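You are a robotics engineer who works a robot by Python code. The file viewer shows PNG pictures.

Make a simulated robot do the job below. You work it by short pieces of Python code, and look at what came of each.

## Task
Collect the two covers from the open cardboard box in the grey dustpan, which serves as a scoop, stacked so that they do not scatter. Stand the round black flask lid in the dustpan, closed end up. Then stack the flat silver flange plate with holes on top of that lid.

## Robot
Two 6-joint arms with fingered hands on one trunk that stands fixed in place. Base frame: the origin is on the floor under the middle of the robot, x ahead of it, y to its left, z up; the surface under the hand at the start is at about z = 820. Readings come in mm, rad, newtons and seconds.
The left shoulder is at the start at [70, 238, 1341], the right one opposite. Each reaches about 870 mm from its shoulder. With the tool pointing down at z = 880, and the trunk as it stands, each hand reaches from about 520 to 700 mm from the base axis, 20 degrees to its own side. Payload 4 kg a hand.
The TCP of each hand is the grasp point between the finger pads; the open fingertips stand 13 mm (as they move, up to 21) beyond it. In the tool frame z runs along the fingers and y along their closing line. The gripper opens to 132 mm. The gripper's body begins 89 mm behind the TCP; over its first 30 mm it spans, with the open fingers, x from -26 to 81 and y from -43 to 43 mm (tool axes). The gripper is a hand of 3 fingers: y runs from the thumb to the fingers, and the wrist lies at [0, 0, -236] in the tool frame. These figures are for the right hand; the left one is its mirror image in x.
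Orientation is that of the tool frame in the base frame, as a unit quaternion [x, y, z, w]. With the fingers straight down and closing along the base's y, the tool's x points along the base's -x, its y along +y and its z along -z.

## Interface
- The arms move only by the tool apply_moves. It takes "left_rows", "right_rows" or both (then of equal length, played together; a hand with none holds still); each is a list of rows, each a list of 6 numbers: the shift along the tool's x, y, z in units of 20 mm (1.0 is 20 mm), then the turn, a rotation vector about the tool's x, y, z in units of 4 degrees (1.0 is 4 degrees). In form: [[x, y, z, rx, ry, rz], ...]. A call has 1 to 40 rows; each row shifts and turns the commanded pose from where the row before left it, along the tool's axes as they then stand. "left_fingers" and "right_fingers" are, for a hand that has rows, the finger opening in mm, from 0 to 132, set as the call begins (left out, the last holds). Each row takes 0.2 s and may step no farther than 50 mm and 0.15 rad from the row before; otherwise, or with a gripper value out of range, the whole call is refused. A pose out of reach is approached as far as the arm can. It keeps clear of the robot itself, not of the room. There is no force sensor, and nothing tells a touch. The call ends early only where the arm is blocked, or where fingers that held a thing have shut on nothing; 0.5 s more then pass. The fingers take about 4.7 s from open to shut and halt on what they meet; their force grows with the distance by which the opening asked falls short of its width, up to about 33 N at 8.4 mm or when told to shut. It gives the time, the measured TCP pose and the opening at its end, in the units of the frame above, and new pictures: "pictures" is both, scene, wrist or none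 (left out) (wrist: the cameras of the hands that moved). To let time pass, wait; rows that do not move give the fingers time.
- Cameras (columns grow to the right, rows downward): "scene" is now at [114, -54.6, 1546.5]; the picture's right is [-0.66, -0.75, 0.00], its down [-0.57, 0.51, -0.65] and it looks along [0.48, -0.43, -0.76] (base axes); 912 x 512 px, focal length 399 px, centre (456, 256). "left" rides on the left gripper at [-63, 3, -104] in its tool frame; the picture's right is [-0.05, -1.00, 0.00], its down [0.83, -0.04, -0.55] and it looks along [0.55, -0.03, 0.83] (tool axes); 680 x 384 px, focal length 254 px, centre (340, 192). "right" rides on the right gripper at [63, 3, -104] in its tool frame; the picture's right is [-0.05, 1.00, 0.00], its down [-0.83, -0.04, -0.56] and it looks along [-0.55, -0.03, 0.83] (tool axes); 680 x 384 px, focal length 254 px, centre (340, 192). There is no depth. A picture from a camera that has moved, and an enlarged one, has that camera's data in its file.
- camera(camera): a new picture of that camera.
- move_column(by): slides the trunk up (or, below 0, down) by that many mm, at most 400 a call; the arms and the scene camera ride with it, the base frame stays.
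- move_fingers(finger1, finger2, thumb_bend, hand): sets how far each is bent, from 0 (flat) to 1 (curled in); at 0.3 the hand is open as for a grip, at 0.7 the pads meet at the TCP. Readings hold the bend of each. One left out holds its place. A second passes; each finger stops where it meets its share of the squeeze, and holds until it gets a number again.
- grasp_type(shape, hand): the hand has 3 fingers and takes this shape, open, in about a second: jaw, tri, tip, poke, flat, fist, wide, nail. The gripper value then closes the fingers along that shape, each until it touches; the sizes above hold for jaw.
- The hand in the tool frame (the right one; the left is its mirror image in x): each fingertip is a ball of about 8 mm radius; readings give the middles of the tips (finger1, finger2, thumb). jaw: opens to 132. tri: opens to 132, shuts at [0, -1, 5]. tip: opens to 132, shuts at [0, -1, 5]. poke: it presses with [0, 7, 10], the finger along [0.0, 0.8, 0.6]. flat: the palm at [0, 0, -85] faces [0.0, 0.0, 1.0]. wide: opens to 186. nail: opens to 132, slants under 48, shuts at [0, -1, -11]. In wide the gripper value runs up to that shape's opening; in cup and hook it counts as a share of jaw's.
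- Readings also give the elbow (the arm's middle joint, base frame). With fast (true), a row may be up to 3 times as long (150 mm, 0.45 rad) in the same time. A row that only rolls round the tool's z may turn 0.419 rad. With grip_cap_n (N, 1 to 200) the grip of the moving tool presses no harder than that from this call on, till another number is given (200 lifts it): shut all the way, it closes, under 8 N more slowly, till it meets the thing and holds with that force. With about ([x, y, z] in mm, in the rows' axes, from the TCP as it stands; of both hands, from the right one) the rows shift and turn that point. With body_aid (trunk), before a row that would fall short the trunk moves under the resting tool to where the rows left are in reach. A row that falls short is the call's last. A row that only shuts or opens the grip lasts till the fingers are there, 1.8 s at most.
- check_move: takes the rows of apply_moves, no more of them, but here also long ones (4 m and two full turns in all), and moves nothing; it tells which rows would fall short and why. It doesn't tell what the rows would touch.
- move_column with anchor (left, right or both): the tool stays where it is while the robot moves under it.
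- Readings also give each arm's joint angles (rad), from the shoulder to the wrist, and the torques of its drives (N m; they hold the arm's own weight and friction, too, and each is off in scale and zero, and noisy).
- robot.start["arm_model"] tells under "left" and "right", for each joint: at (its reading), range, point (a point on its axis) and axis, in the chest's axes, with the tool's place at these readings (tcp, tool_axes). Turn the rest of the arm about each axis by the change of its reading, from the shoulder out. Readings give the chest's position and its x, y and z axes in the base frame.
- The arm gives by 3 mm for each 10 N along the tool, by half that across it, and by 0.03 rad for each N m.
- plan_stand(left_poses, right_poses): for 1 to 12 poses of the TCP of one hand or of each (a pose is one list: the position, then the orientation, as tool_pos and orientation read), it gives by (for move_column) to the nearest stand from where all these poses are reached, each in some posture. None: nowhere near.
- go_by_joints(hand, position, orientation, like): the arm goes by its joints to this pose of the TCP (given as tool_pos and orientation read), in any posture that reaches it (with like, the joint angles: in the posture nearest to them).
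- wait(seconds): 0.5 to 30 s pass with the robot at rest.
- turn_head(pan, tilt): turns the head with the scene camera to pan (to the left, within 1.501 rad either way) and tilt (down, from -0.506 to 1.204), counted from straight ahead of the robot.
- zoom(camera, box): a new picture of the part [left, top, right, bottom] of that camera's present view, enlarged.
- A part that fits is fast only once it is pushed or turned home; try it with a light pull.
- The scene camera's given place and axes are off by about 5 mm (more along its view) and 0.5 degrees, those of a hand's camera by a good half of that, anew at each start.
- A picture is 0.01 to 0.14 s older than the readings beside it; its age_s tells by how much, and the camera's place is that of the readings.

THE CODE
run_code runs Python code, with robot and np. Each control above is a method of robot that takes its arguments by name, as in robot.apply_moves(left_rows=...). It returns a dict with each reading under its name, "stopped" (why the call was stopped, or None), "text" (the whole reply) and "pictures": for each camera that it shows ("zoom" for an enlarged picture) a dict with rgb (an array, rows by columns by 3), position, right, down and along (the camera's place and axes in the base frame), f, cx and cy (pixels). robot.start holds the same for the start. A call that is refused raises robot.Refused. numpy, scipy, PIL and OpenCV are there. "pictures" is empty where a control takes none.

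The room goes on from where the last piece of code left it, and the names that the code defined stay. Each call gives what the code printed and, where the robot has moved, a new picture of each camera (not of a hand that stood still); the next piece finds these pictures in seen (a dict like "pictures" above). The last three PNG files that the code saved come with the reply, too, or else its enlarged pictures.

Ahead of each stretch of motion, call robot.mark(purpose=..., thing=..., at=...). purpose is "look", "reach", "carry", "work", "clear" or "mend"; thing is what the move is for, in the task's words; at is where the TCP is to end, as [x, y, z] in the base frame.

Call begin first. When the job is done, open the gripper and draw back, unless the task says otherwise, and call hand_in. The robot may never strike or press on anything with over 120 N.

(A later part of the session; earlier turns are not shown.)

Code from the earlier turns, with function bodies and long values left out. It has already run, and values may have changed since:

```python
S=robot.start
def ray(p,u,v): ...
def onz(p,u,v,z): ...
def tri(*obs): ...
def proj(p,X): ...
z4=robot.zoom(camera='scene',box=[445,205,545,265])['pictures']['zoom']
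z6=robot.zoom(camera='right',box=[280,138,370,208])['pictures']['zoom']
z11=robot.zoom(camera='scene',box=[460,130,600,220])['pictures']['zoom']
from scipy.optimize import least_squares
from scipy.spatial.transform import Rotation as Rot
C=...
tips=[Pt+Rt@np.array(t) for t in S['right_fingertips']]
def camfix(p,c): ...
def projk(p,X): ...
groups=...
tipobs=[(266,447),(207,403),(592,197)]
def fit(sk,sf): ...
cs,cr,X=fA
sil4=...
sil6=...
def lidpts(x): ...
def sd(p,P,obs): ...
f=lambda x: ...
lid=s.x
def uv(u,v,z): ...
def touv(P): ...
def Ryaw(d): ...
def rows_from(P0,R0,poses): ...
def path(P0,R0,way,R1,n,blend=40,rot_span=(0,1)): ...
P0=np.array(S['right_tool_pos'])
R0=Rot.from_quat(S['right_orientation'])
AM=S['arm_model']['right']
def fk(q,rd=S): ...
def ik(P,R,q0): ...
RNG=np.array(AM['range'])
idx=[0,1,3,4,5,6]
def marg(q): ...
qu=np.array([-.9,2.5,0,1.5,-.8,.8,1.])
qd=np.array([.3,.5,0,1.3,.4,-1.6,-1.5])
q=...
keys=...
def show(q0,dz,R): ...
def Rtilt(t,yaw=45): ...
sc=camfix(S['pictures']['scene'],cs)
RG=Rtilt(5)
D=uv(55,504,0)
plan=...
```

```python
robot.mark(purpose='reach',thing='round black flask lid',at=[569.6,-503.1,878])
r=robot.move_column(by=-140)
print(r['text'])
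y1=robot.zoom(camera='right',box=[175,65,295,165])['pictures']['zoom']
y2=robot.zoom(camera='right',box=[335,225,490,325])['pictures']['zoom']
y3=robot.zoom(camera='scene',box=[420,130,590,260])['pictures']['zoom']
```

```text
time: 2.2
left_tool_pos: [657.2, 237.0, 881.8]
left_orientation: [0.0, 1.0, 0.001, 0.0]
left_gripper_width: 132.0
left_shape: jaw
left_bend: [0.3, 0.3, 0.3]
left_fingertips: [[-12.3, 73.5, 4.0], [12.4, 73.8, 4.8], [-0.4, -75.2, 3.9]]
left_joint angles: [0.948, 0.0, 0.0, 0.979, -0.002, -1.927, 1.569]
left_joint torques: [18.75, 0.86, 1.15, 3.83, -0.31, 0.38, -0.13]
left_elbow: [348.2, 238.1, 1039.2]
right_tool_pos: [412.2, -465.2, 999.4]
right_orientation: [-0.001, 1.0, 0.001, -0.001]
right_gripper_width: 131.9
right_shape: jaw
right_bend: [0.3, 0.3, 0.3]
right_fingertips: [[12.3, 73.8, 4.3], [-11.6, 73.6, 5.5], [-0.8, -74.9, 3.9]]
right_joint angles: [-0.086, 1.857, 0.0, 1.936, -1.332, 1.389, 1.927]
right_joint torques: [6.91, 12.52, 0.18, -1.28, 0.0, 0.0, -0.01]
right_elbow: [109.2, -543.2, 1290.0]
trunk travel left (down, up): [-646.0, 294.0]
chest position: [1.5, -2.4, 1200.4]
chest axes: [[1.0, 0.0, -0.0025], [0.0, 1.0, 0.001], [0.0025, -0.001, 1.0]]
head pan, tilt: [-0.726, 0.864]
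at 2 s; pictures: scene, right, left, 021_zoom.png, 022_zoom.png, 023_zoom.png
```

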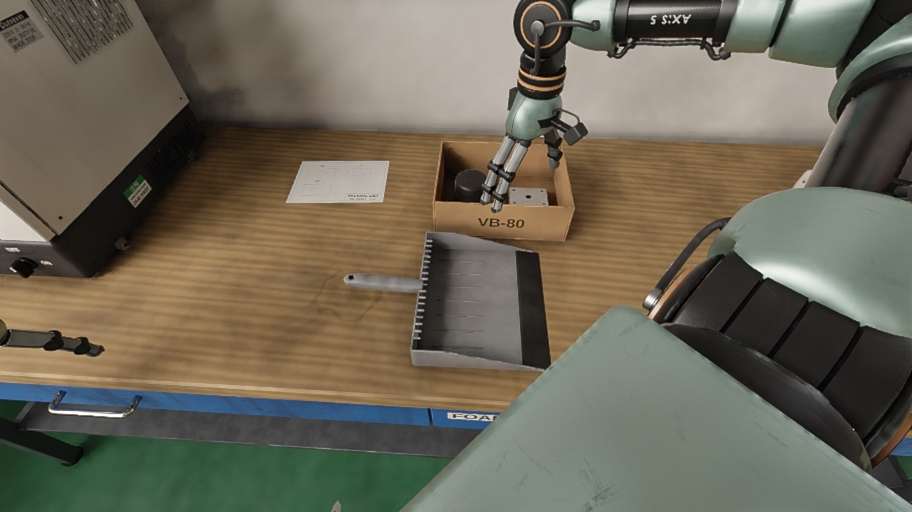

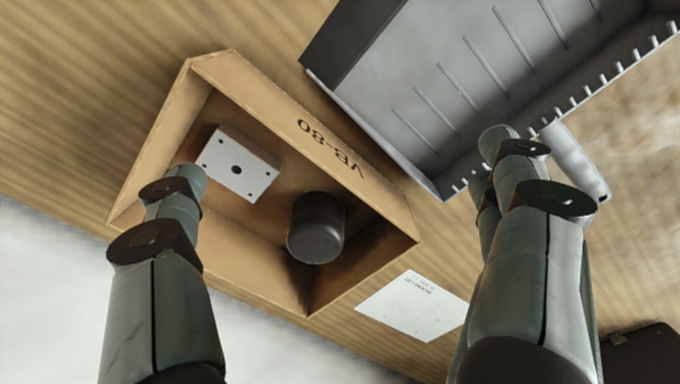

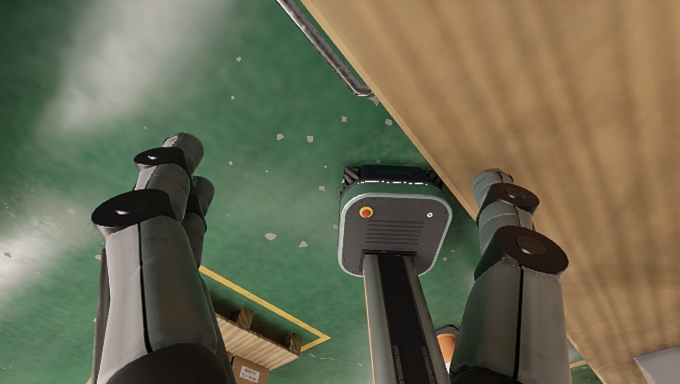

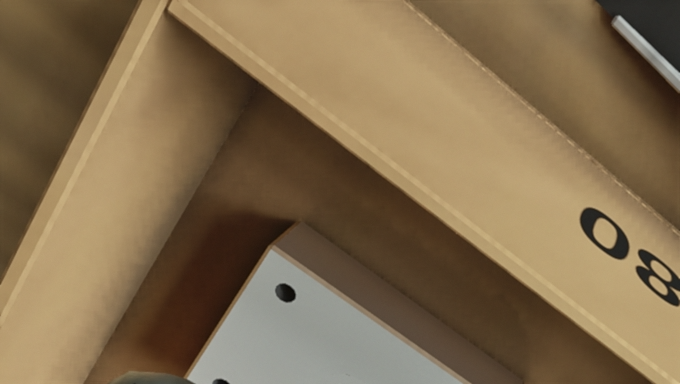

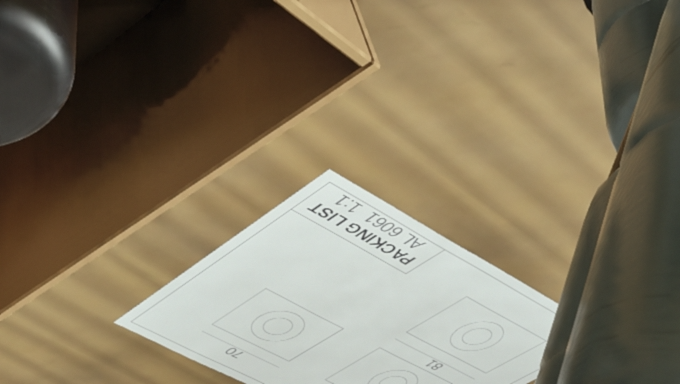

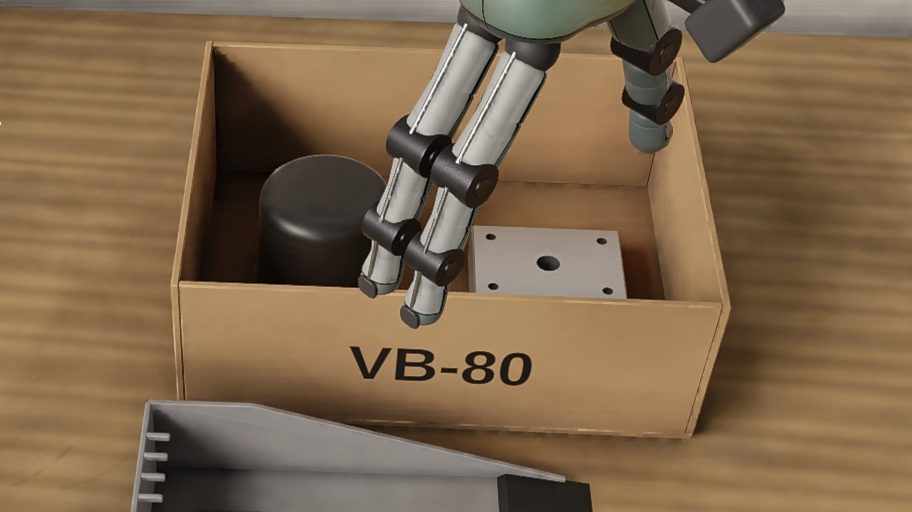

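```python
y4=robot.zoom(camera='right',box=[180,120,300,210])['pictures']['zoom']
y5=robot.zoom(camera='right',box=[280,0,640,210])['pictures']['zoom']
y6=robot.zoom(camera='scene',box=[390,225,570,375])['pictures']['zoom']
for nm,p,c,ks in(('y4',y4,cr,['hc','h1','h2','h3','h4']),('y2',y2,cr,['pa1','pa2','pc1','pc3','b1']),('y3',y3,cs,['hc','h1','h2','h3','h4','b1','b2','b3','b4','bb2','d1']),('y5',y5,cr,['r1','r2','r3','r4','r5','lip','d1']),('y6',y6,cs,['r1','r2','r3','r4','r5','lip','d1','d2'])):
    print(nm,{k:proj(camfix(p,c),X[k]).round(1).tolist() for k in ks})
```

```text
y4 {'hc': [319.8, 206.5], 'h1': [379.0, 313.8], 'h2': [181.9, 189.5], 'h3': [252.4, 83.7], 'h4': [455.3, 223.2]}
y2 {'pa1': [329.2, 167.6], 'pa2': [113.0, 322.3], 'pc1': [277.5, 325.6], 'pc3': [476.8, 335.5], 'b1': [379.0, 63.2]}
y3 {'hc': [548.0, 261.6], 'h1': [490.2, 235.1], 'h2': [601.7, 239.3], 'h3': [607.8, 289.1], 'h4': [492.8, 284.6], 'b1': [171.8, 281.2], 'b2': [730.7, 305.4], 'b3': [682.4, 54.7], 'b4': [206.7, 40.9], 'bb2': [690.2, 434.2], 'd1': [147.5, 397.5]}
y5 {'r1': [217.8, 197.1], 'r2': [257.5, 156.1], 'r3': [301.4, 111.8], 'r4': [350.1, 60.8], 'r5': [404.3, 6.3], 'lip': [42.2, 107.0], 'd1': [310.8, 370.7]}
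y6 {'r1': [468.9, 123.0], 'r2': [468.9, 165.9], 'r3': [468.2, 211.2], 'r4': [468.7, 259.6], 'r5': [467.7, 310.3], 'lip': [656.4, 92.7], 'd1': [274.0, 20.2], 'd2': [218.1, 425.5]}
at 2 s; pictures: 025_zoom.png, 026_zoom.png, 027_zoom.png
```

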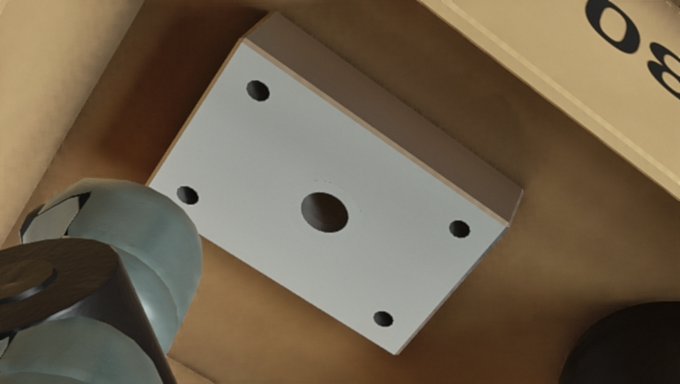

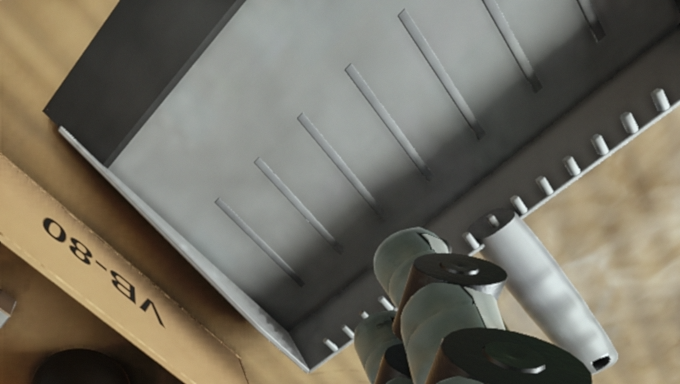

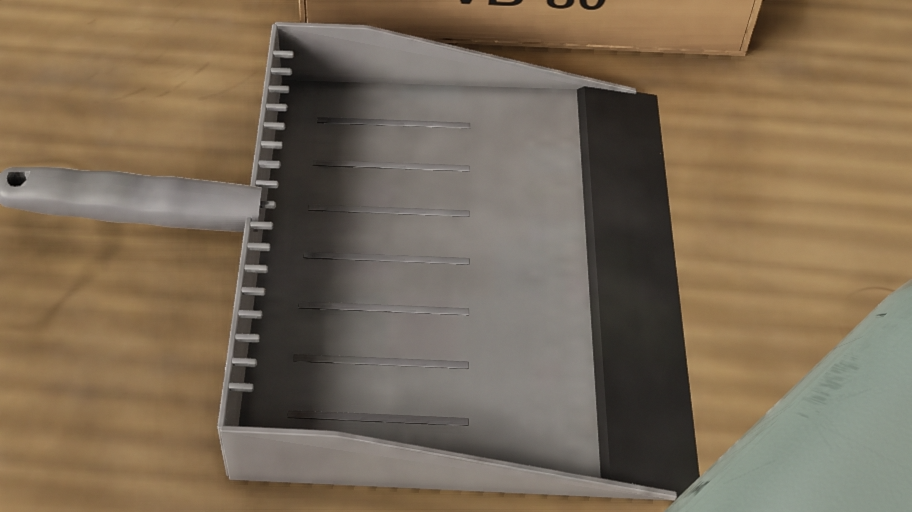

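```python
OBS=[]
for n,(a,b) in C.items(): OBS+=[(n,'s',0,*a),(n,'r',0,*b)]
def add(cam,stop,p,d):
    for n,(u,v) in d.items():OBS.append((n,cam,stop,p,u,v))
add('r',1,y4,{'hc':(324.5,212),'h1':(383.5,319),'h2':(187.5,195),'h3':(258,90.5),'h4':(459.5,229)})
add('r',1,y2,{'pa1':(330,169),'pa2':(114,323),'pc1':(278,326),'pc3':(477,337),'b1':(380,66)})
add('r',1,y5,{'r1':(217,200),'r2':(257,159),'r3':(300,115),'r4':(348,66),'r5':(402,11),'lip':(43,111),'d1':(309,373),'lip2':(106,168)})
add('s',1,y3,{'hc':(548,263.5),'h1':(490.5,237),'h2':(601.5,241),'h3':(607.5,291),'h4':(493.5,286.5),'b1':(171,282),'b2':(730,308),'b4':(206,42),'bb2':(690,437),'d1':(147,401)})
add('s',1,y6,{'r1':(470,125),'r2':(470,168),'r3':(469.5,213),'r4':(469.5,261),'r5':(469.5,312),'lip':(657,95),'d1':(274,23),'d2':(218,428),'lip2':(578,89)})
def cf(p,c):
    B=np.array([p['right'],p['down'],p['along']]).T
    B2=B@Rot.from_rotvec(c[3:6]).as_matrix();q=dict(p);q['position']=np.array(p['position'])+B@c[:3]
    q['right'],q['down'],q['along']=B2.T;return q
def bundle():
    global X,CS,CR,ST
    stops=sorted({(o[1],o[2]) for o in OBS});ns=len(stops);names=list(X)
    def res(x):
        c={'s':x[:6],'r':x[6:12]};st=dict(zip(stops,x[12:12+6*ns].reshape(-1,6)));Y=dict(zip(names,x[12+6*ns:].reshape(-1,3)));r=[]
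        cache={}
        for n,cam,s,p,u,v in OBS:
            if id(p) not in cache:cache[id(p)]=cf(p,c[cam]+st[cam,s])
            r+=list((proj(cache[id(p)],Y[n])-[u,v])/(0.7 if n[0]=='h' else 1.2))
        for g in groups:
            z=np.array([Y[n][2] for n in g]);r+=list((z-z.mean())/0.5)
        for t,o in zip(tips,tipobs): r+=list((proj(cf(z11,c['s']+st['s',0]),t)-o)/10)
        r+=list(c['s']/[3,3,6,.006,.006,.006])+list(c['r']/[2,2,3,.004,.004,.004])
        for k in stops:r+=list(st[k]/[.6,.6,.6,.0015,.0015,.0015])
        return np.array(r)
    s=least_squares(res,np.r_[np.zeros(12+6*ns),np.concatenate([X[n] for n in names])],x_scale='jac',loss='soft_l1',max_nfev=30)
    CS,CR=s.x[:6],s.x[6:12];ST=dict(zip(stops,s.x[12:12+6*ns].reshape(-1,6)));X=dict(zip(names,s.x[12+6*ns:].reshape(-1,3)))
    with np.printoptions(precision=4):print(s.cost,CS,CR)
    print({n:X[n].round(1).tolist() for n in('pa1','hc','r4','rr1','b1','b3','bf3','lip','lip2')})
bundle()
cmd=[np.array(r['right_tool_pos']),Rot.from_quat(r['right_orientation'])]
def go(way,R,n,blend=40,rot_span=(0,1),**kw):
    global cmd,r
    rows=rows_from(cmd[0],cmd[1],path(cmd[0],cmd[1],way,R,n,blend,rot_span))
    t=robot.check_move(right_rows=rows)['text']
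    if 'every row is in reach' not in t: print(t);raise RuntimeError('reach')
    r=robot.apply_moves(right_rows=rows,**kw);cmd=[np.array(way[-1],float),R]
    print('t',r['time'],'stopped',r['stopped'],'pos',r['right_tool_pos'],'err',np.array(r['right_tool_pos'])-cmd[0],'rot err deg',np.degrees((Rot.from_quat(r['right_orientation'])*R.inv()).as_rotvec()),'w',r['right_gripper_width'],r['right_fingertips'],r['right_joint angles'],r['right_joint torques'],'left',r['left_tool_pos'])
    return r
go([[569.6,-503.1,955]],RG,10,right_fingers=100)
```

```text
19.356052678430615 [ 1.5006  5.0891 -2.5076  0.0027 -0.003   0.0007] [-0.5203  3.3828 -0.1768 -0.0001 -0.004   0.0007]
{'pa1': [701.9, -363.4, 823.0], 'hc': [486.8, -589.0, 847.6], 'r4': [368.7, -345.6, 827.0], 'rr1': [491.8, -349.0, 825.4], 'b1': [549.7, -384.8, 912.6], 'b3': [507.3, -706.9, 912.4], 'bf3': [505.9, -698.9, 831.1], 'lip': [381.2, -505.5, 823.1], 'lip2': [411.6, -472.9, 826.8]}
t 5.4 stopped None pos [566.8, -502.0, 958.3] err [-2.8  1.1  3.3] rot err deg [ 0.  -0.2 -0.1] w 98.1 [[13.0, 58.1, 6.4], [-12.3, 58.0, 5.6], [0.5, -58.9, 3.6]] [-0.853, 2.48, 0.0, 1.232, -0.41, 0.951, 0.492] [14.2, 7.01, 0.29, -4.44, 0.09, 0.09, 0.01] left [656.1, 236.7, 880.2]
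at 5 s; pictures: scene, right
```

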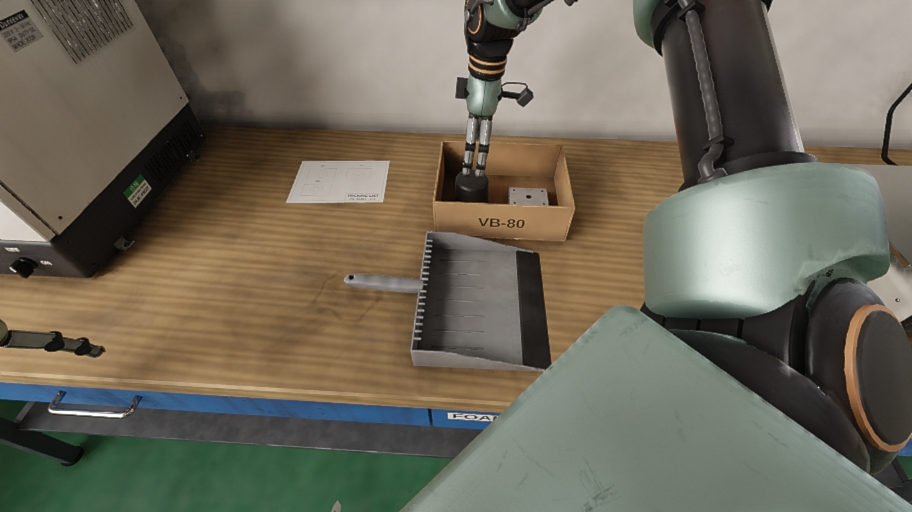

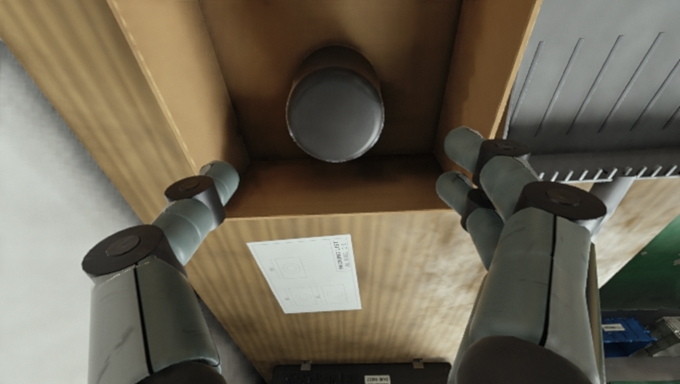

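```python
w0=seen['right']
w1=robot.zoom(camera='right',box=[230,35,450,170])['pictures']['zoom']
w2=robot.zoom(camera='right',box=[230,225,380,320])['pictures']['zoom']
w3=robot.zoom(camera='right',box=[480,20,680,190])['pictures']['zoom']
print({k:proj(cf(w2,CR),X[k]).round(1).tolist() for k in ['pa1','pa2','pa3','pa4','pc1','pc2','pc3']})
print({k:proj(cf(w3,CR),X[k]).round(1).tolist() for k in ['r1','r2','r3','r4','rr1']})
print(w0['position'],w1['position'])
```

```text
{'pa1': [528.7, 33.3], 'pa2': [108.8, 69.6], 'pa3': [263.8, 354.8], 'pa4': [572.4, 336.0], 'pc1': [290.8, 171.6], 'pc2': [338.3, 286.7], 'pc3': [464.6, 278.7]}
{'r1': [372.8, 43.2], 'r2': [463.2, 35.9], 'r3': [552.7, 29.4], 'r4': [645.7, 21.4], 'rr1': [288.5, 260.4]}
[ 514.4 -550.8 1056.3] [ 514.4 -550.8 1056.3]
at 5 s; pictures: 031_zoom.png, 032_zoom.png, 033_zoom.png
```

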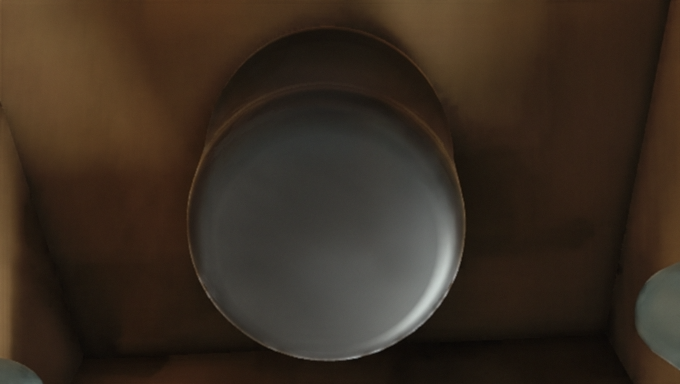

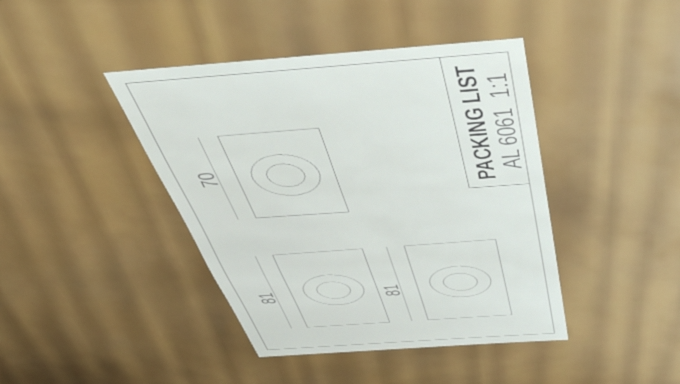

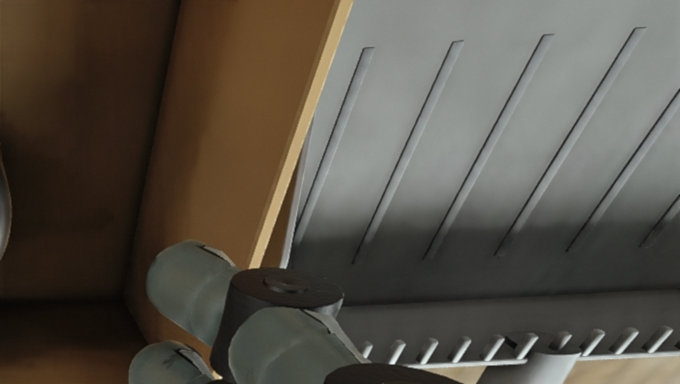

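```python
OBS[:]=[o for o in OBS if o[0] not in('bf3',)]
add('r',2,w2,{'pa1':(523,38),'pa2':(103,73),'pa3':(259,357),'pa4':(568,339),'pc1':(286,175),'pc2':(333.5,290),'pc3':(460.5,281)})
add('r',2,w3,{'r1':(368,48),'r2':(458,41),'r3':(548,34.5),'r4':(641,27.5)})
bundle()
zt=X['pa1'][2];ZB=zt+3.5
sil1=[(325,360),(280,352),(240,329),(205,287),(187,225),(195,178),(370,353),(410,332),(445,293),(465,225),(459,180),(325,27),(285,36),(250,57),(220,95),(365,33),(405,55),(435,90),(450,130)]
def lidpts(x):
    cx,cy,zt_,r0,r1,fr=x
    prof=[(r0,ZB)]+[(r1-fr+fr*np.cos(a),zt_-fr+fr*np.sin(a)) for a in np.linspace(0,np.pi/2,7)]
    t=np.linspace(0,2*np.pi,180)
    return np.concatenate([np.c_[cx+r*np.cos(t),cy+r*np.sin(t),0*t+z] for r,z in prof])
A,B,Cc=cf(z4,CS+ST['s',0]),cf(z6,CR+ST['r',0]),cf(w1,CR+ST['r',2])
s=least_squares(lambda x:np.r_[sd(A,lidpts(x),sil4),sd(B,lidpts(x),sil6),sd(Cc,lidpts(x),sil1)],lid,diff_step=1e-4)
lid=s.x;print(ZB,lid,touv(lid[:3]),s.fun)
with np.printoptions(precision=4):print(ST)
print({k:touv(X[k]) for k in('r3','r4','r5','rr1','d1','lip2','b1','b3')})
```

```text
20.266423735232532 [ 1.0753  5.2187 -3.7631  0.0029 -0.004   0.001 ] [ 0.6196  3.4309 -0.0702 -0.0011 -0.0038  0.0001]
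{'pa1': [703.2, -362.3, 823.3], 'hc': [487.6, -588.1, 847.8], 'r4': [369.4, -344.5, 827.1], 'rr1': [492.6, -347.9, 825.5], 'b1': [550.5, -383.7, 912.9], 'b3': [508.1, -706.1, 912.7], 'bf3': [649.7, -744.0, 758.3], 'lip': [382.0, -504.6, 823.1], 'lip2': [412.3, -472.0, 826.9]}
826.7612069153196 [ 572.1 -502.9  892.1   37.3   34.3    7.8] [ 49.  760.1 892.1] [ 0.6  0.1  0.7  0.1  0.2  0.4  1.2  1.3  0.3  0.3 -1.  -0.5 -1.6  1.4
  1.5 -0.5 -1.4 -1.1 -1.3  0.8 -0.1  0.4  0.9  2.   2.   0.4  0.7 -0.9
  0.6  0.8  1.2  0.2  0.6  0.6 -0.6 -1.5 -1.7 -0.9 -0.3 -1.1  0.  -0.9
 -0.3  0.3 -0.6 -0.7  0.6  1.3  0.4 -1.3  0.7  0.1 -1.2 -2.3]
{('r', 0): array([ 0.0782,  0.7471,  0.4044, -0.0012, -0.0001, -0.    ]), ('r', 1): array([-0.2906, -0.0021, -0.7748,  0.0005, -0.001 ,  0.0009]), ('r', 2): array([ 0.2583, -0.3625,  0.1399,  0.0003,  0.0006, -0.0008]), ('s', 0): array([ 0.1175,  0.1446, -0.192 , -0.    , -0.0001, -0.    ]), ('s', 1): array([-0.0754, -0.0366,  0.156 ,  0.0002, -0.0001,  0.0001])}
{'r3': array([ 18.1, 535.1, 827.1]), 'r4': array([ 17.6, 504.9, 827.1]), 'r5': array([ 17.3, 474.8, 827. ]), 'rr1': array([102.3, 594.4, 825.5]), 'd1': array([128. , 624.9, 870.7]), 'lip2': array([-42.2, 625.3, 826.9]), 'b1': array([117.9, 660.6, 912.9]), 'b3': array([-140. ,  858.6,  912.7])}
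at 5 s; pictures: none, as the robot has not moved
```

```python
X.pop('bf3')
cmd[0]=np.array(r['right_tool_pos'])
robot.mark(purpose='reach',thing='round black flask lid',at=[571.5,-503.2,872])
go([[571.5,-503.2,872]],RG,7)
```

```text
t 7.1 stopped None pos [573.4, -504.8, 870.5] err [ 1.9 -1.6 -1.5] rot err deg [ 0.1 -0.1 -0.2] w 98.1 [[13.0, 58.1, 6.4], [-12.3, 58.0, 5.6], [0.5, -58.9, 3.6]] [-1.093, 2.515, 0.0, 1.145, -0.258, 0.817, 0.389] [15.02, 5.78, 0.19, -4.7, 0.16, -0.02, -0.07] left [656.3, 236.6, 879.8]
at 7 s; pictures: scene, right
```

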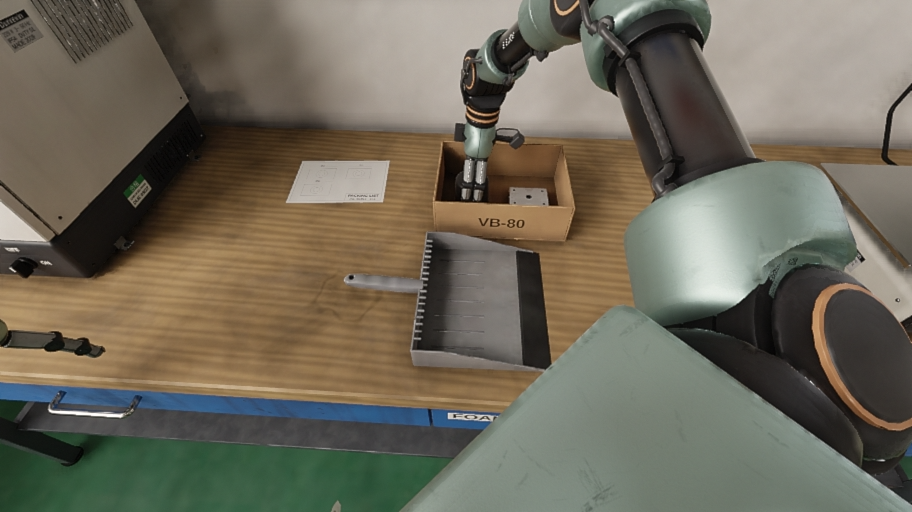

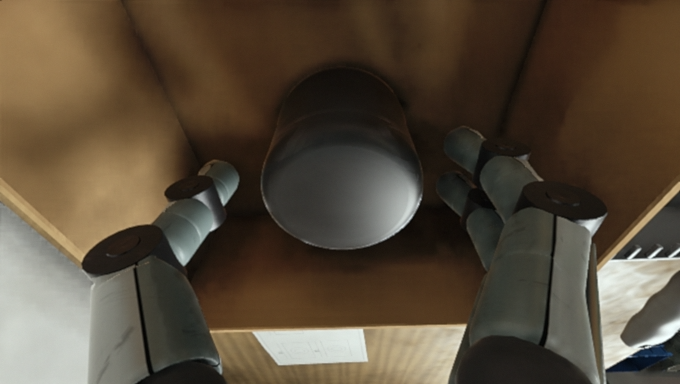

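```python
pre=seen['right']
cmd[0]=cmd[0]+np.array([1.5,-1,-1.5])
r=robot.apply_moves(right_rows=[[0]*6],right_fingers=55,grip_cap_n=18)
print(r['text'])
```

```text
time: 8.6
left_tool_pos: [656.3, 236.6, 879.9]
left_orientation: [0.0, 1.0, 0.001, -0.001]
left_gripper_width: 132.0
left_shape: jaw
left_bend: [0.3, 0.3, 0.3]
left_fingertips: [[-12.3, 73.5, 4.0], [12.4, 73.8, 4.8], [-0.4, -75.2, 3.9]]
left_joint angles: [0.942, 0.0, 0.0, 0.988, -0.002, -1.93, 1.571]
left_joint torques: [18.71, 1.08, 1.04, 4.33, -0.29, 0.25, -0.14]
left_elbow: [346.5, 236.5, 1037.5]
right_tool_pos: [573.4, -504.7, 870.2]
right_orientation: [-0.381, 0.924, 0.018, 0.042]
right_gripper_width: 64.6
right_shape: jaw
right_bend: [0.51, 0.52, 0.49]
right_fingertips: [[11.7, 38.8, 4.3], [-12.3, 38.1, 5.8], [0.4, -43.8, 3.2]]
right_joint angles: [-1.091, 2.515, 0.0, 1.147, -0.258, 0.815, 0.391]
right_joint torques: [15.44, 5.5, 0.16, -4.73, 0.08, 0.09, -0.03]
right_elbow: [314.0, -423.8, 1294.9]
right joints allow a turn about the tool's z of: [2.618, -3.316]
trunk travel left (down, up): [-646.0, 294.0]
chest position: [4.3, -1.4, 1201.1]
chest axes: [[1.0, 0.0, -0.0037], [0.0, 1.0, 0.001], [0.0037, -0.001, 1.0]]
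head pan, tilt: [-0.726, 0.864]
at 9 s; pictures: scene, right
```

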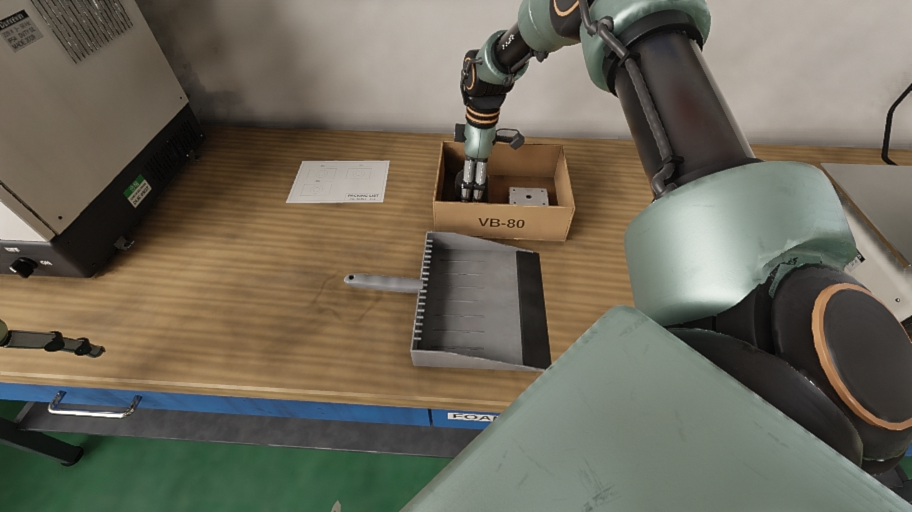

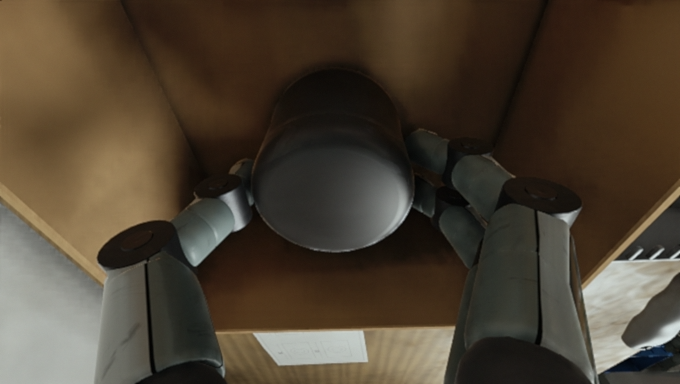

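```python
g0=seen['right'];grasp_r=r
D=uv(56,504,0)
robot.mark(purpose='carry',thing='round black flask lid',at=[float(D[0]),float(D[1]),870])
go([[*cmd[0][:2],988],[*D[:2],988],[*D[:2],886]],RG,20,blend=55)
v1=robot.zoom(camera='scene',box=[390,225,570,375])['pictures']['zoom']
v2=robot.zoom(camera='right',box=[180,50,500,265])['pictures']['zoom']
```

```text
t 13.3 stopped None pos [396.6, -318.1, 886.9] err [ 0.6 -1.3  0.9] rot err deg [ 0.1 -0.1 -0.2] w 64.6 [[11.7, 38.8, 4.3], [-12.3, 38.1, 5.8], [0.4, -43.8, 3.2]] [-0.614, 2.457, 0.0, 2.241, -1.33, 0.473, 1.63] [9.92, 6.17, 0.35, -1.49, 0.06, -0.01, -0.04] left [656.1, 236.9, 879.9]
at 13 s; pictures: scene, right, 041_zoom.png, 042_zoom.png
```

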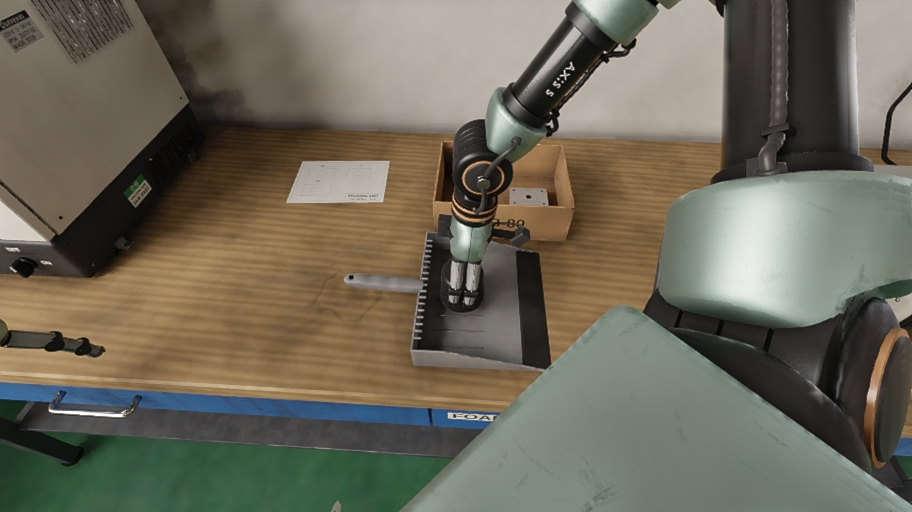

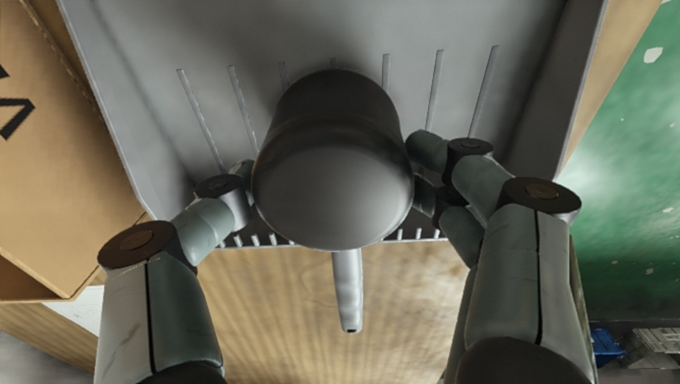

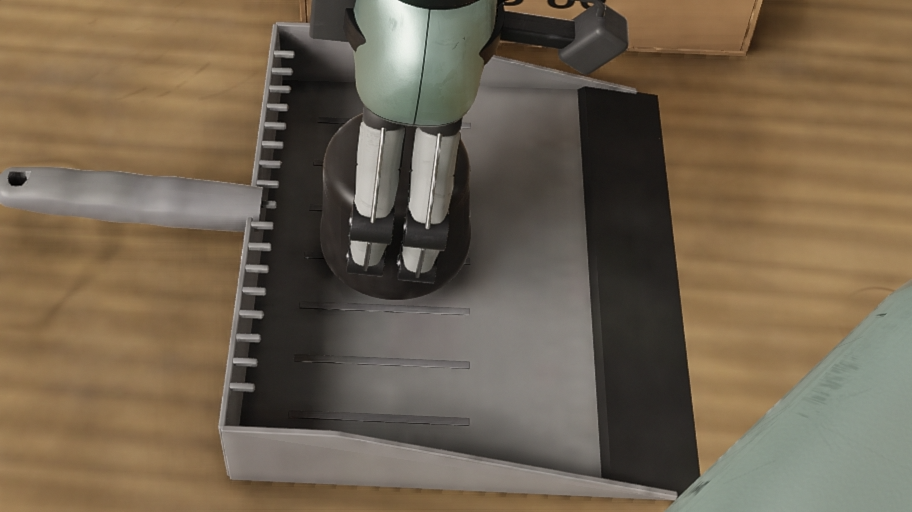

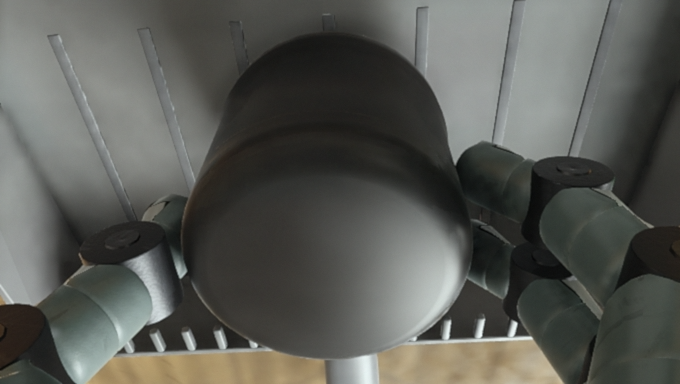

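```python
add('r',3,v2,{'r1':(54,36),'r2':(144,29),'r3':(235.5,22),'r4':(329,14),'r5':(422.5,7)})
bundle()
silv2=[(335,359),(290,354),(240,334),(200,295),(182,235),(380,351),(420,334),(455,295),(472,235),(328,32),(290,40),(255,60),(230,93),(370,39),(405,60),(433,95),(445,125),(205,160),(460,180)]
silv1=[(396,299),(360,291),(335,271),(321,235),(430,290),(458,266),(470,230),(323,170),(335,136),(355,117)]
def lidpose(x):
    P=lidpts(lid)-[lid[0],lid[1],ZB]
    return Rot.from_rotvec(np.radians(x[3]-100)*uv(1,0,0)+np.radians(x[4]-100)*uv(0,1,0)).apply(P)+x[:3]
A,B=cf(v1,CS),cf(v2,CR+ST['r',3])
s=least_squares(lambda x:np.r_[sd(A,lidpose(x),silv1),sd(B,lidpose(x),silv2)],[396,-318,843,100,100],diff_step=1e-4)
print(touv(s.x[:3]),s.x[3:]-100,s.fun,touv(X['r4']))
```

```text
21.512925264424318 [ 0.6198  5.1754 -2.9186  0.0034 -0.0039  0.0016] [ 1.2898  3.7592 -0.1763 -0.0015 -0.0049  0.0004]
Traceback (most recent call last):
  File "code20", line 3, in <module>
    bundle()
    ~~~~~~^^
  File "code14", line 33, in bundle
    print({n:X[n].round(1).tolist() for n in('pa1','hc','r4','rr1','b1','b3','bf3','lip','lip2')})
             ~^^^
KeyError: 'bf3'
at 13 s; pictures: none, as the robot has not moved
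```

```python
print({n:X[n].round(1).tolist() for n in('pa1','hc','r4','rr1','b1','b3','lip','lip2')})
silv2=[(335,359),(290,354),(240,334),(200,295),(182,235),(380,351),(420,334),(455,295),(472,235),(328,32),(290,40),(255,60),(230,93),(370,39),(405,60),(433,95),(445,125),(205,160),(460,180)]
silv1=[(396,299),(360,291),(335,271),(321,235),(430,290),(458,266),(470,230),(323,170),(335,136),(355,117)]
def lidpose(x):
    P=lidpts(lid)-[lid[0],lid[1],ZB]
    return Rot.from_rotvec(np.radians(x[3]-100)*uv(1,0,0)+np.radians(x[4]-100)*uv(0,1,0)).apply(P)+x[:3]
A,B=cf(v1,CS),cf(v2,CR+ST['r',3])
s=least_squares(lambda x:np.r_[sd(A,lidpose(x),silv1),sd(B,lidpose(x),silv2)],[396,-318,843,100,100],diff_step=1e-4)
print(touv(s.x[:3]),s.x[3:]-100,s.fun,touv(X['r4']))
```

```text
{'pa1': [703.3, -362.4, 823.8], 'hc': [487.9, -587.8, 848.3], 'r4': [370.0, -344.4, 827.6], 'rr1': [493.0, -347.8, 826.0], 'b1': [550.7, -383.6, 913.3], 'b3': [508.2, -705.6, 913.2], 'lip': [382.4, -504.2, 823.7], 'lip2': [412.7, -471.6, 827.4]}
[ 56.8 506.7 844.5] [-0.   0.8] [-0.3  0.4  1.9  1.4  1.4  2.1 -1.3 -0.3  2.1  1.6 -0.5  0.2 -0.2  0.1
  0.5  0.3 -1.2  1.7  1.2  0.1  0.9 -0.  -0.4  0.2  0.9 -0.3 -1.9  1.4
  0.1] [ 18.1 505.1 827.6]
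at 13 s; pictures: none, as the robot has not moved
```

```python
go([cmd[0]+uv(0,-1,-18.5)],RG,5)
v3=robot.zoom(camera='scene',box=[390,225,570,375])['pictures']['zoom']
v4=robot.zoom(camera='right',box=[180,50,500,265])['pictures']['zoom']
```

```text
t 14.6 stopped None pos [396.0, -315.7, 867.3] err [ 0.7  0.4 -0.2] rot err deg [-0.1 -0.1 -0.3] w 64.7 [[11.7, 38.8, 4.3], [-12.3, 38.1, 5.8], [0.4, -43.8, 3.2]] [-0.688, 2.499, 0.0, 2.229, -1.395, 0.405, 1.709] [9.28, 5.97, 0.16, -1.03, -0.02, -0.22, 0.01] left [655.7, 237.3, 880.1]
at 15 s; pictures: scene, right, 046_zoom.png, 047_zoom.png
```

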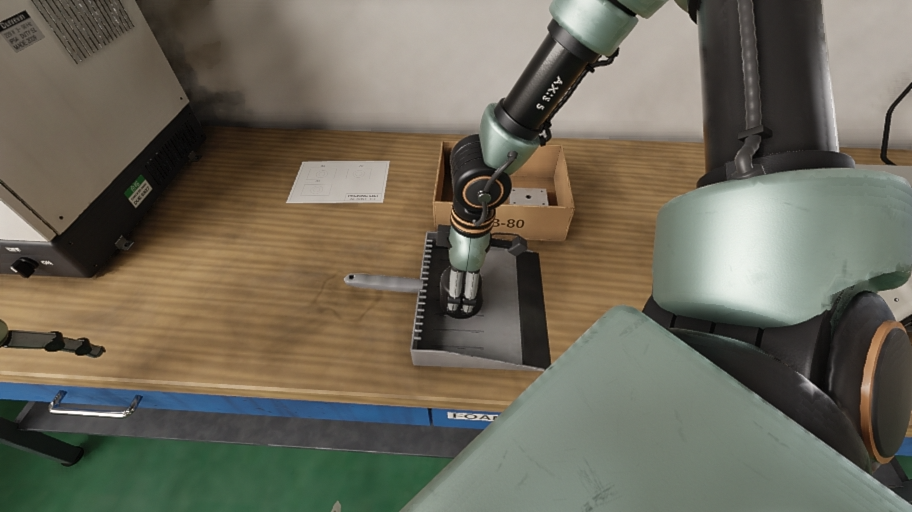

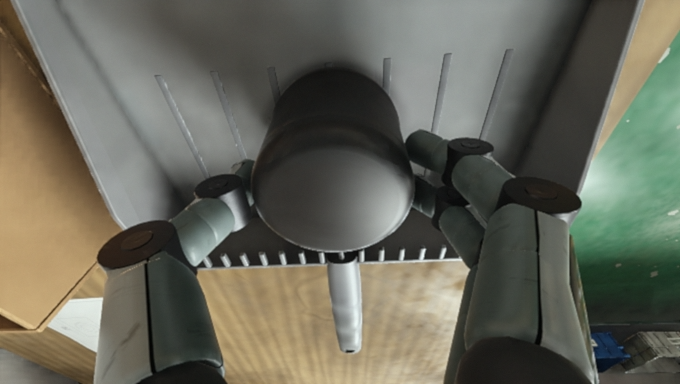

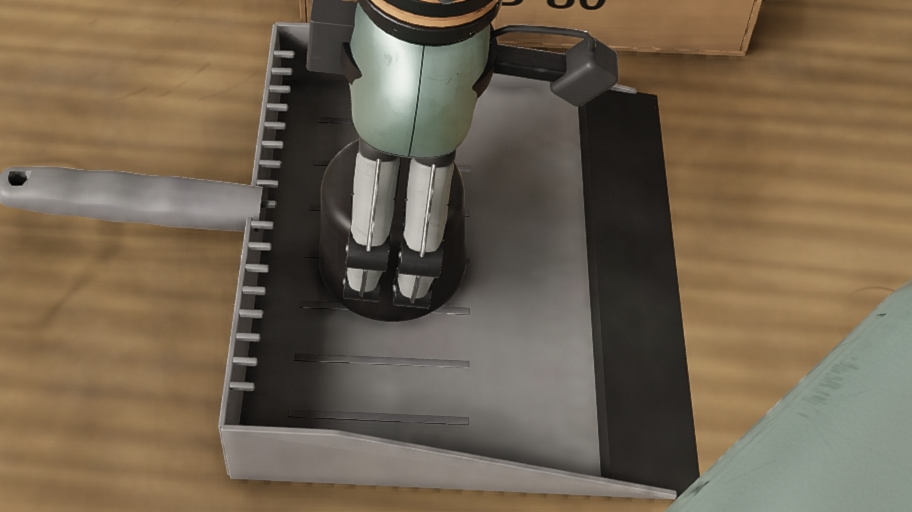

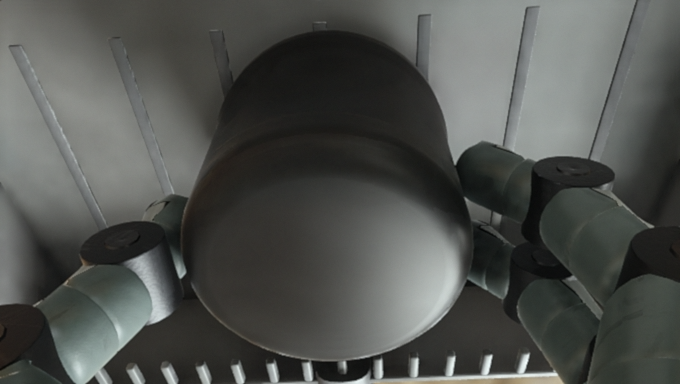

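```python
robot.mark(purpose='clear',thing='round black flask lid',at=[float(cmd[0][0]),float(cmd[0][1]),float(cmd[0][2])])
r=robot.apply_moves(right_rows=[[0]*6],right_fingers=90)
print(r['right_gripper_width'],r['right_fingertips'],r['right_tool_pos'])
assert r['right_gripper_width']>84
v5=robot.zoom(camera='right',box=[180,50,500,265])['pictures']['zoom']
robot.mark(purpose='reach',thing='flat silver flange plate',at=[487.7,-587.8,844])
go([[*cmd[0][:2],962],[487.7,-587.8,962],[487.7,-587.8,890]],RG,17,blend=40)
v6=robot.zoom(camera='scene',box=[390,225,570,375])['pictures']['zoom']
v7=robot.zoom(camera='right',box=[210,30,470,200])['pictures']['zoom']
```

```text
89.5 [[12.3, 53.2, 5.6], [-11.7, 53.0, 5.1], [0.5, -53.7, 2.6]] [394.1, -314.2, 867.3]
t 19.7 stopped None pos [488.3, -588.1, 889.6] err [ 0.6 -0.3 -0.4] rot err deg [ 0.  -0.2 -0. ] w 89.5 [[12.3, 53.2, 5.6], [-11.7, 53.0, 5.1], [0.5, -53.7, 2.6]] [-0.824, 2.162, 0.0, 1.286, -0.682, 0.887, 0.431] [11.88, 9.39, 0.42, -3.35, 0.0, -0.03, 0.04] left [654.9, 236.8, 881.9]
at 20 s; pictures: scene, right, 050_zoom.png, 053_zoom.png, 054_zoom.png
```

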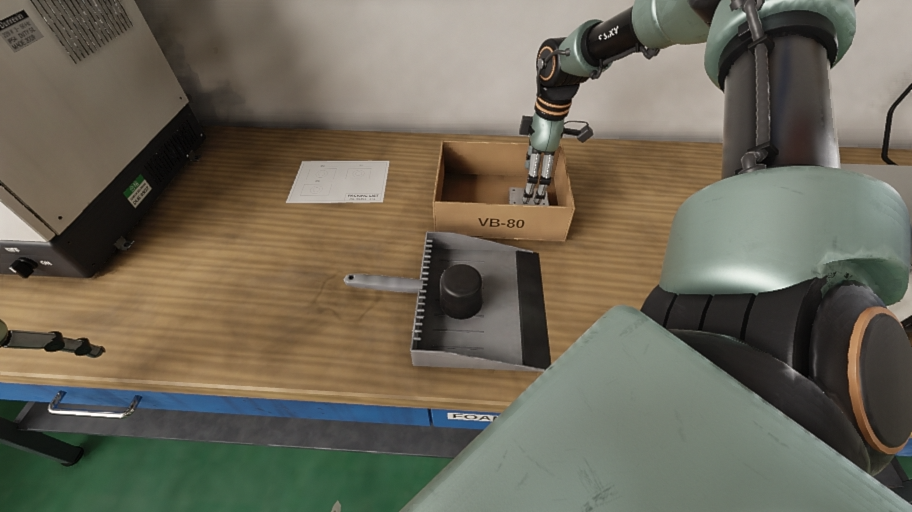

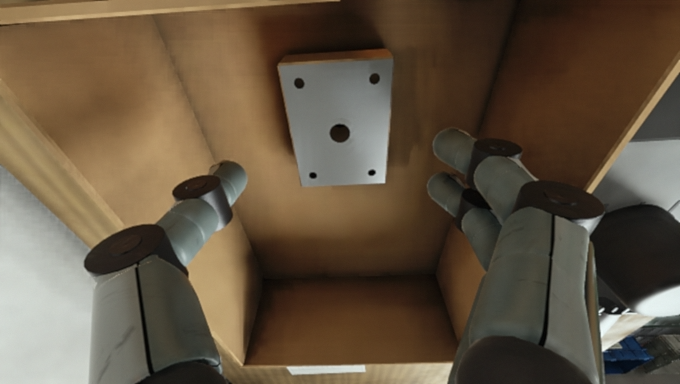

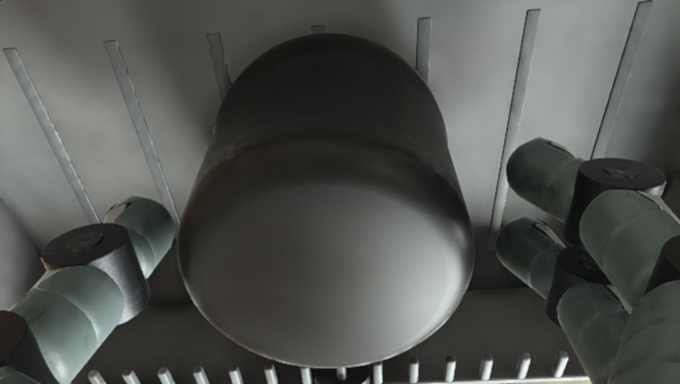

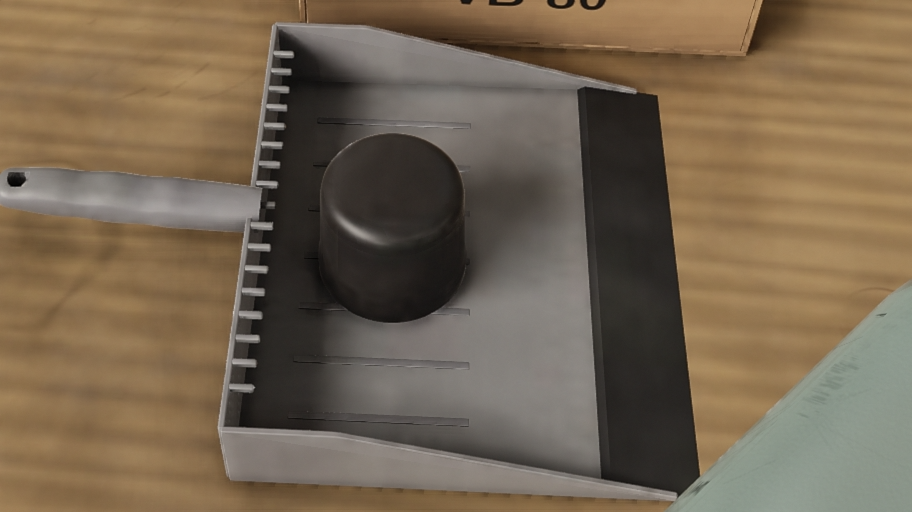

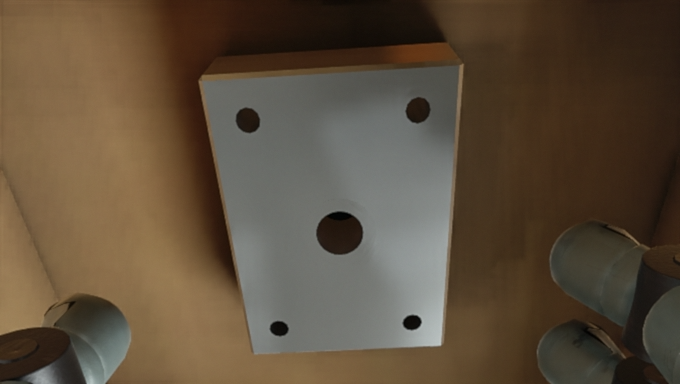

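```python
add('r',4,v7,{'hc':(339.7,232.5),'h2':(248,120),'h3':(418,110),'h1':(279.3,328.5),'h4':(412,322.3)})
add('r',5,v5,{'r1':(10,49),'r2':(110,42),'r3':(213.5,34),'r4':(318,26),'r5':(424.5,18)})
add('s',4,v6,{'r1':(470,125),'r2':(470,168.5),'r3':(469.5,213.5),'r4':(469.5,261.5),'r5':(469.5,312.5),'lip':(657.5,95),'d1':(274,23),'d2':(218,428.5),'lip2':(578,89)})
X['bf3']=np.array([506.,-699,827]);bundle()
print({k:touv(X[k]) for k in('hc','h1','h2','h3','h4')})
V7=cf(v7,CR+ST['r',4]);zp=X['hc'][2]
c1,c2=onz(V7,199,80,zp-1),onz(V7,464,63,zp-1);print(touv(c1),touv(c2))
for z in(831,829,827,825):print(z,proj(V7,[*c1[:2],z]),proj(V7,[*c2[:2],z]))
silv5=[(335,367),(290,362),(240,342),(200,305),(177,240),(380,360),(420,341),(455,303),(474,240),(326,34),(290,41),(255,60),(228,93),(370,41),(405,61),(433,97),(445,127),(203,160),(460,180)]
silv6=[(392,322),(360,316),(333,297),(318,260),(425,314),(452,293),(467,255),(320,190),(330,163),(355,141),(393,133),(430,141),(455,163),(465,192)]
A,B=cf(v6,CS+ST['s',4]),cf(v5,CR+ST['r',5])
s=least_squares(lambda x:np.r_[sd(A,lidpose(x),silv6),sd(B,lidpose(x),silv5)],[396,-318,827,100,100],diff_step=1e-4)
print(s.x[:3],touv(s.x[:3]),s.x[3:]-100,s.fun,'height',lid[2]-ZB);LP=s.x
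```

```text
25.034088970374114 [-0.5653  4.8515 -2.2263  0.0033 -0.0016  0.0039] [ 0.9791  3.5728 -0.3494 -0.0013 -0.0067  0.0028]
{'pa1': [703.2, -363.8, 823.6], 'hc': [487.1, -588.5, 848.0], 'r4': [370.1, -344.8, 827.4], 'rr1': [493.0, -348.6, 825.8], 'b1': [550.6, -384.5, 913.1], 'b3': [507.1, -706.3, 912.9], 'bf3': [705.2, -459.7, 543.0], 'lip': [381.9, -504.6, 823.5], 'lip2': [412.5, -472.1, 827.2]}
{'hc': array([-71.7, 760.5, 848. ]), 'h1': array([-41.6, 780.6, 848.1]), 'h2': array([-101.7,  780.4,  848. ]), 'h3': array([-101.6,  740.4,  848. ]), 'h4': array([-41.5, 740.7, 848.1])}
[-110.8  790.3  847. ] [-110.6  730.2  847. ]
831 [211.2  64.7] [453.  49.]
829 [212.6  63. ] [451.8  47.4]
827 [214.   61.3] [450.5  45.9]
825 [215.3  59.7] [449.4  44.4]
[ 397.6 -316.3  826.7] [ 57.5 504.9 826.7] [-0.   0.3] [ 0.9  0.6  0.7 -0.3  2.2  2.3 -2.2 -1.1 -0.1 -0.1  0.6 -0.2  0.1 -0.1
 -0.8  0.3  1.1  1.7 -0.6 -1.  -0.3  2.3  0.1  0.3  0.7 -0.1 -0.8  0.1
  0.  -0.1 -1.8  0.6 -0.9] height 65.34082941802626
at 20 s; pictures: none, as the robot has not moved
```

```python
T=uv(-72,760,843.3)
robot.mark(purpose='reach',thing='flat silver flange plate',at=[float(a) for a in T])
go([T],RG,5)
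assert r['stopped'] is None and abs(r['right_tool_pos'][2]-843)<3
r=robot.apply_moves(right_rows=[[0]*6],right_fingers=46,grip_cap_n=25)
print(r['stopped'],r['right_gripper_width'],r['right_fingertips'],r['right_tool_pos'],r['right_joint torques']);grasp_p=r
v8=robot.zoom(camera='right',box=[190,50,490,250])['pictures']['zoom']
```

```text
t 21.1 stopped None pos [487.1, -588.1, 842.1] err [ 0.6  0.2 -1.2] rot err deg [ 0.  -0.2 -0. ] w 89.5 [[12.3, 53.2, 5.6], [-11.7, 53.0, 5.1], [0.5, -53.7, 2.6]] [-0.991, 2.206, 0.0, 1.236, -0.536, 0.782, 0.337] [12.39, 7.73, 0.33, -3.47, -0.02, 0.03, 0.02] left [654.9, 236.8, 881.8]
None 53.9 [[11.5, 33.8, 5.3], [-12.2, 33.2, 5.5], [0.2, -37.2, 4.4]] [486.9, -587.9, 841.7] [13.37, 8.17, 0.36, -4.0, 0.02, 0.13, 0.01]
at 23 s; pictures: scene, right, 059_zoom.png
```

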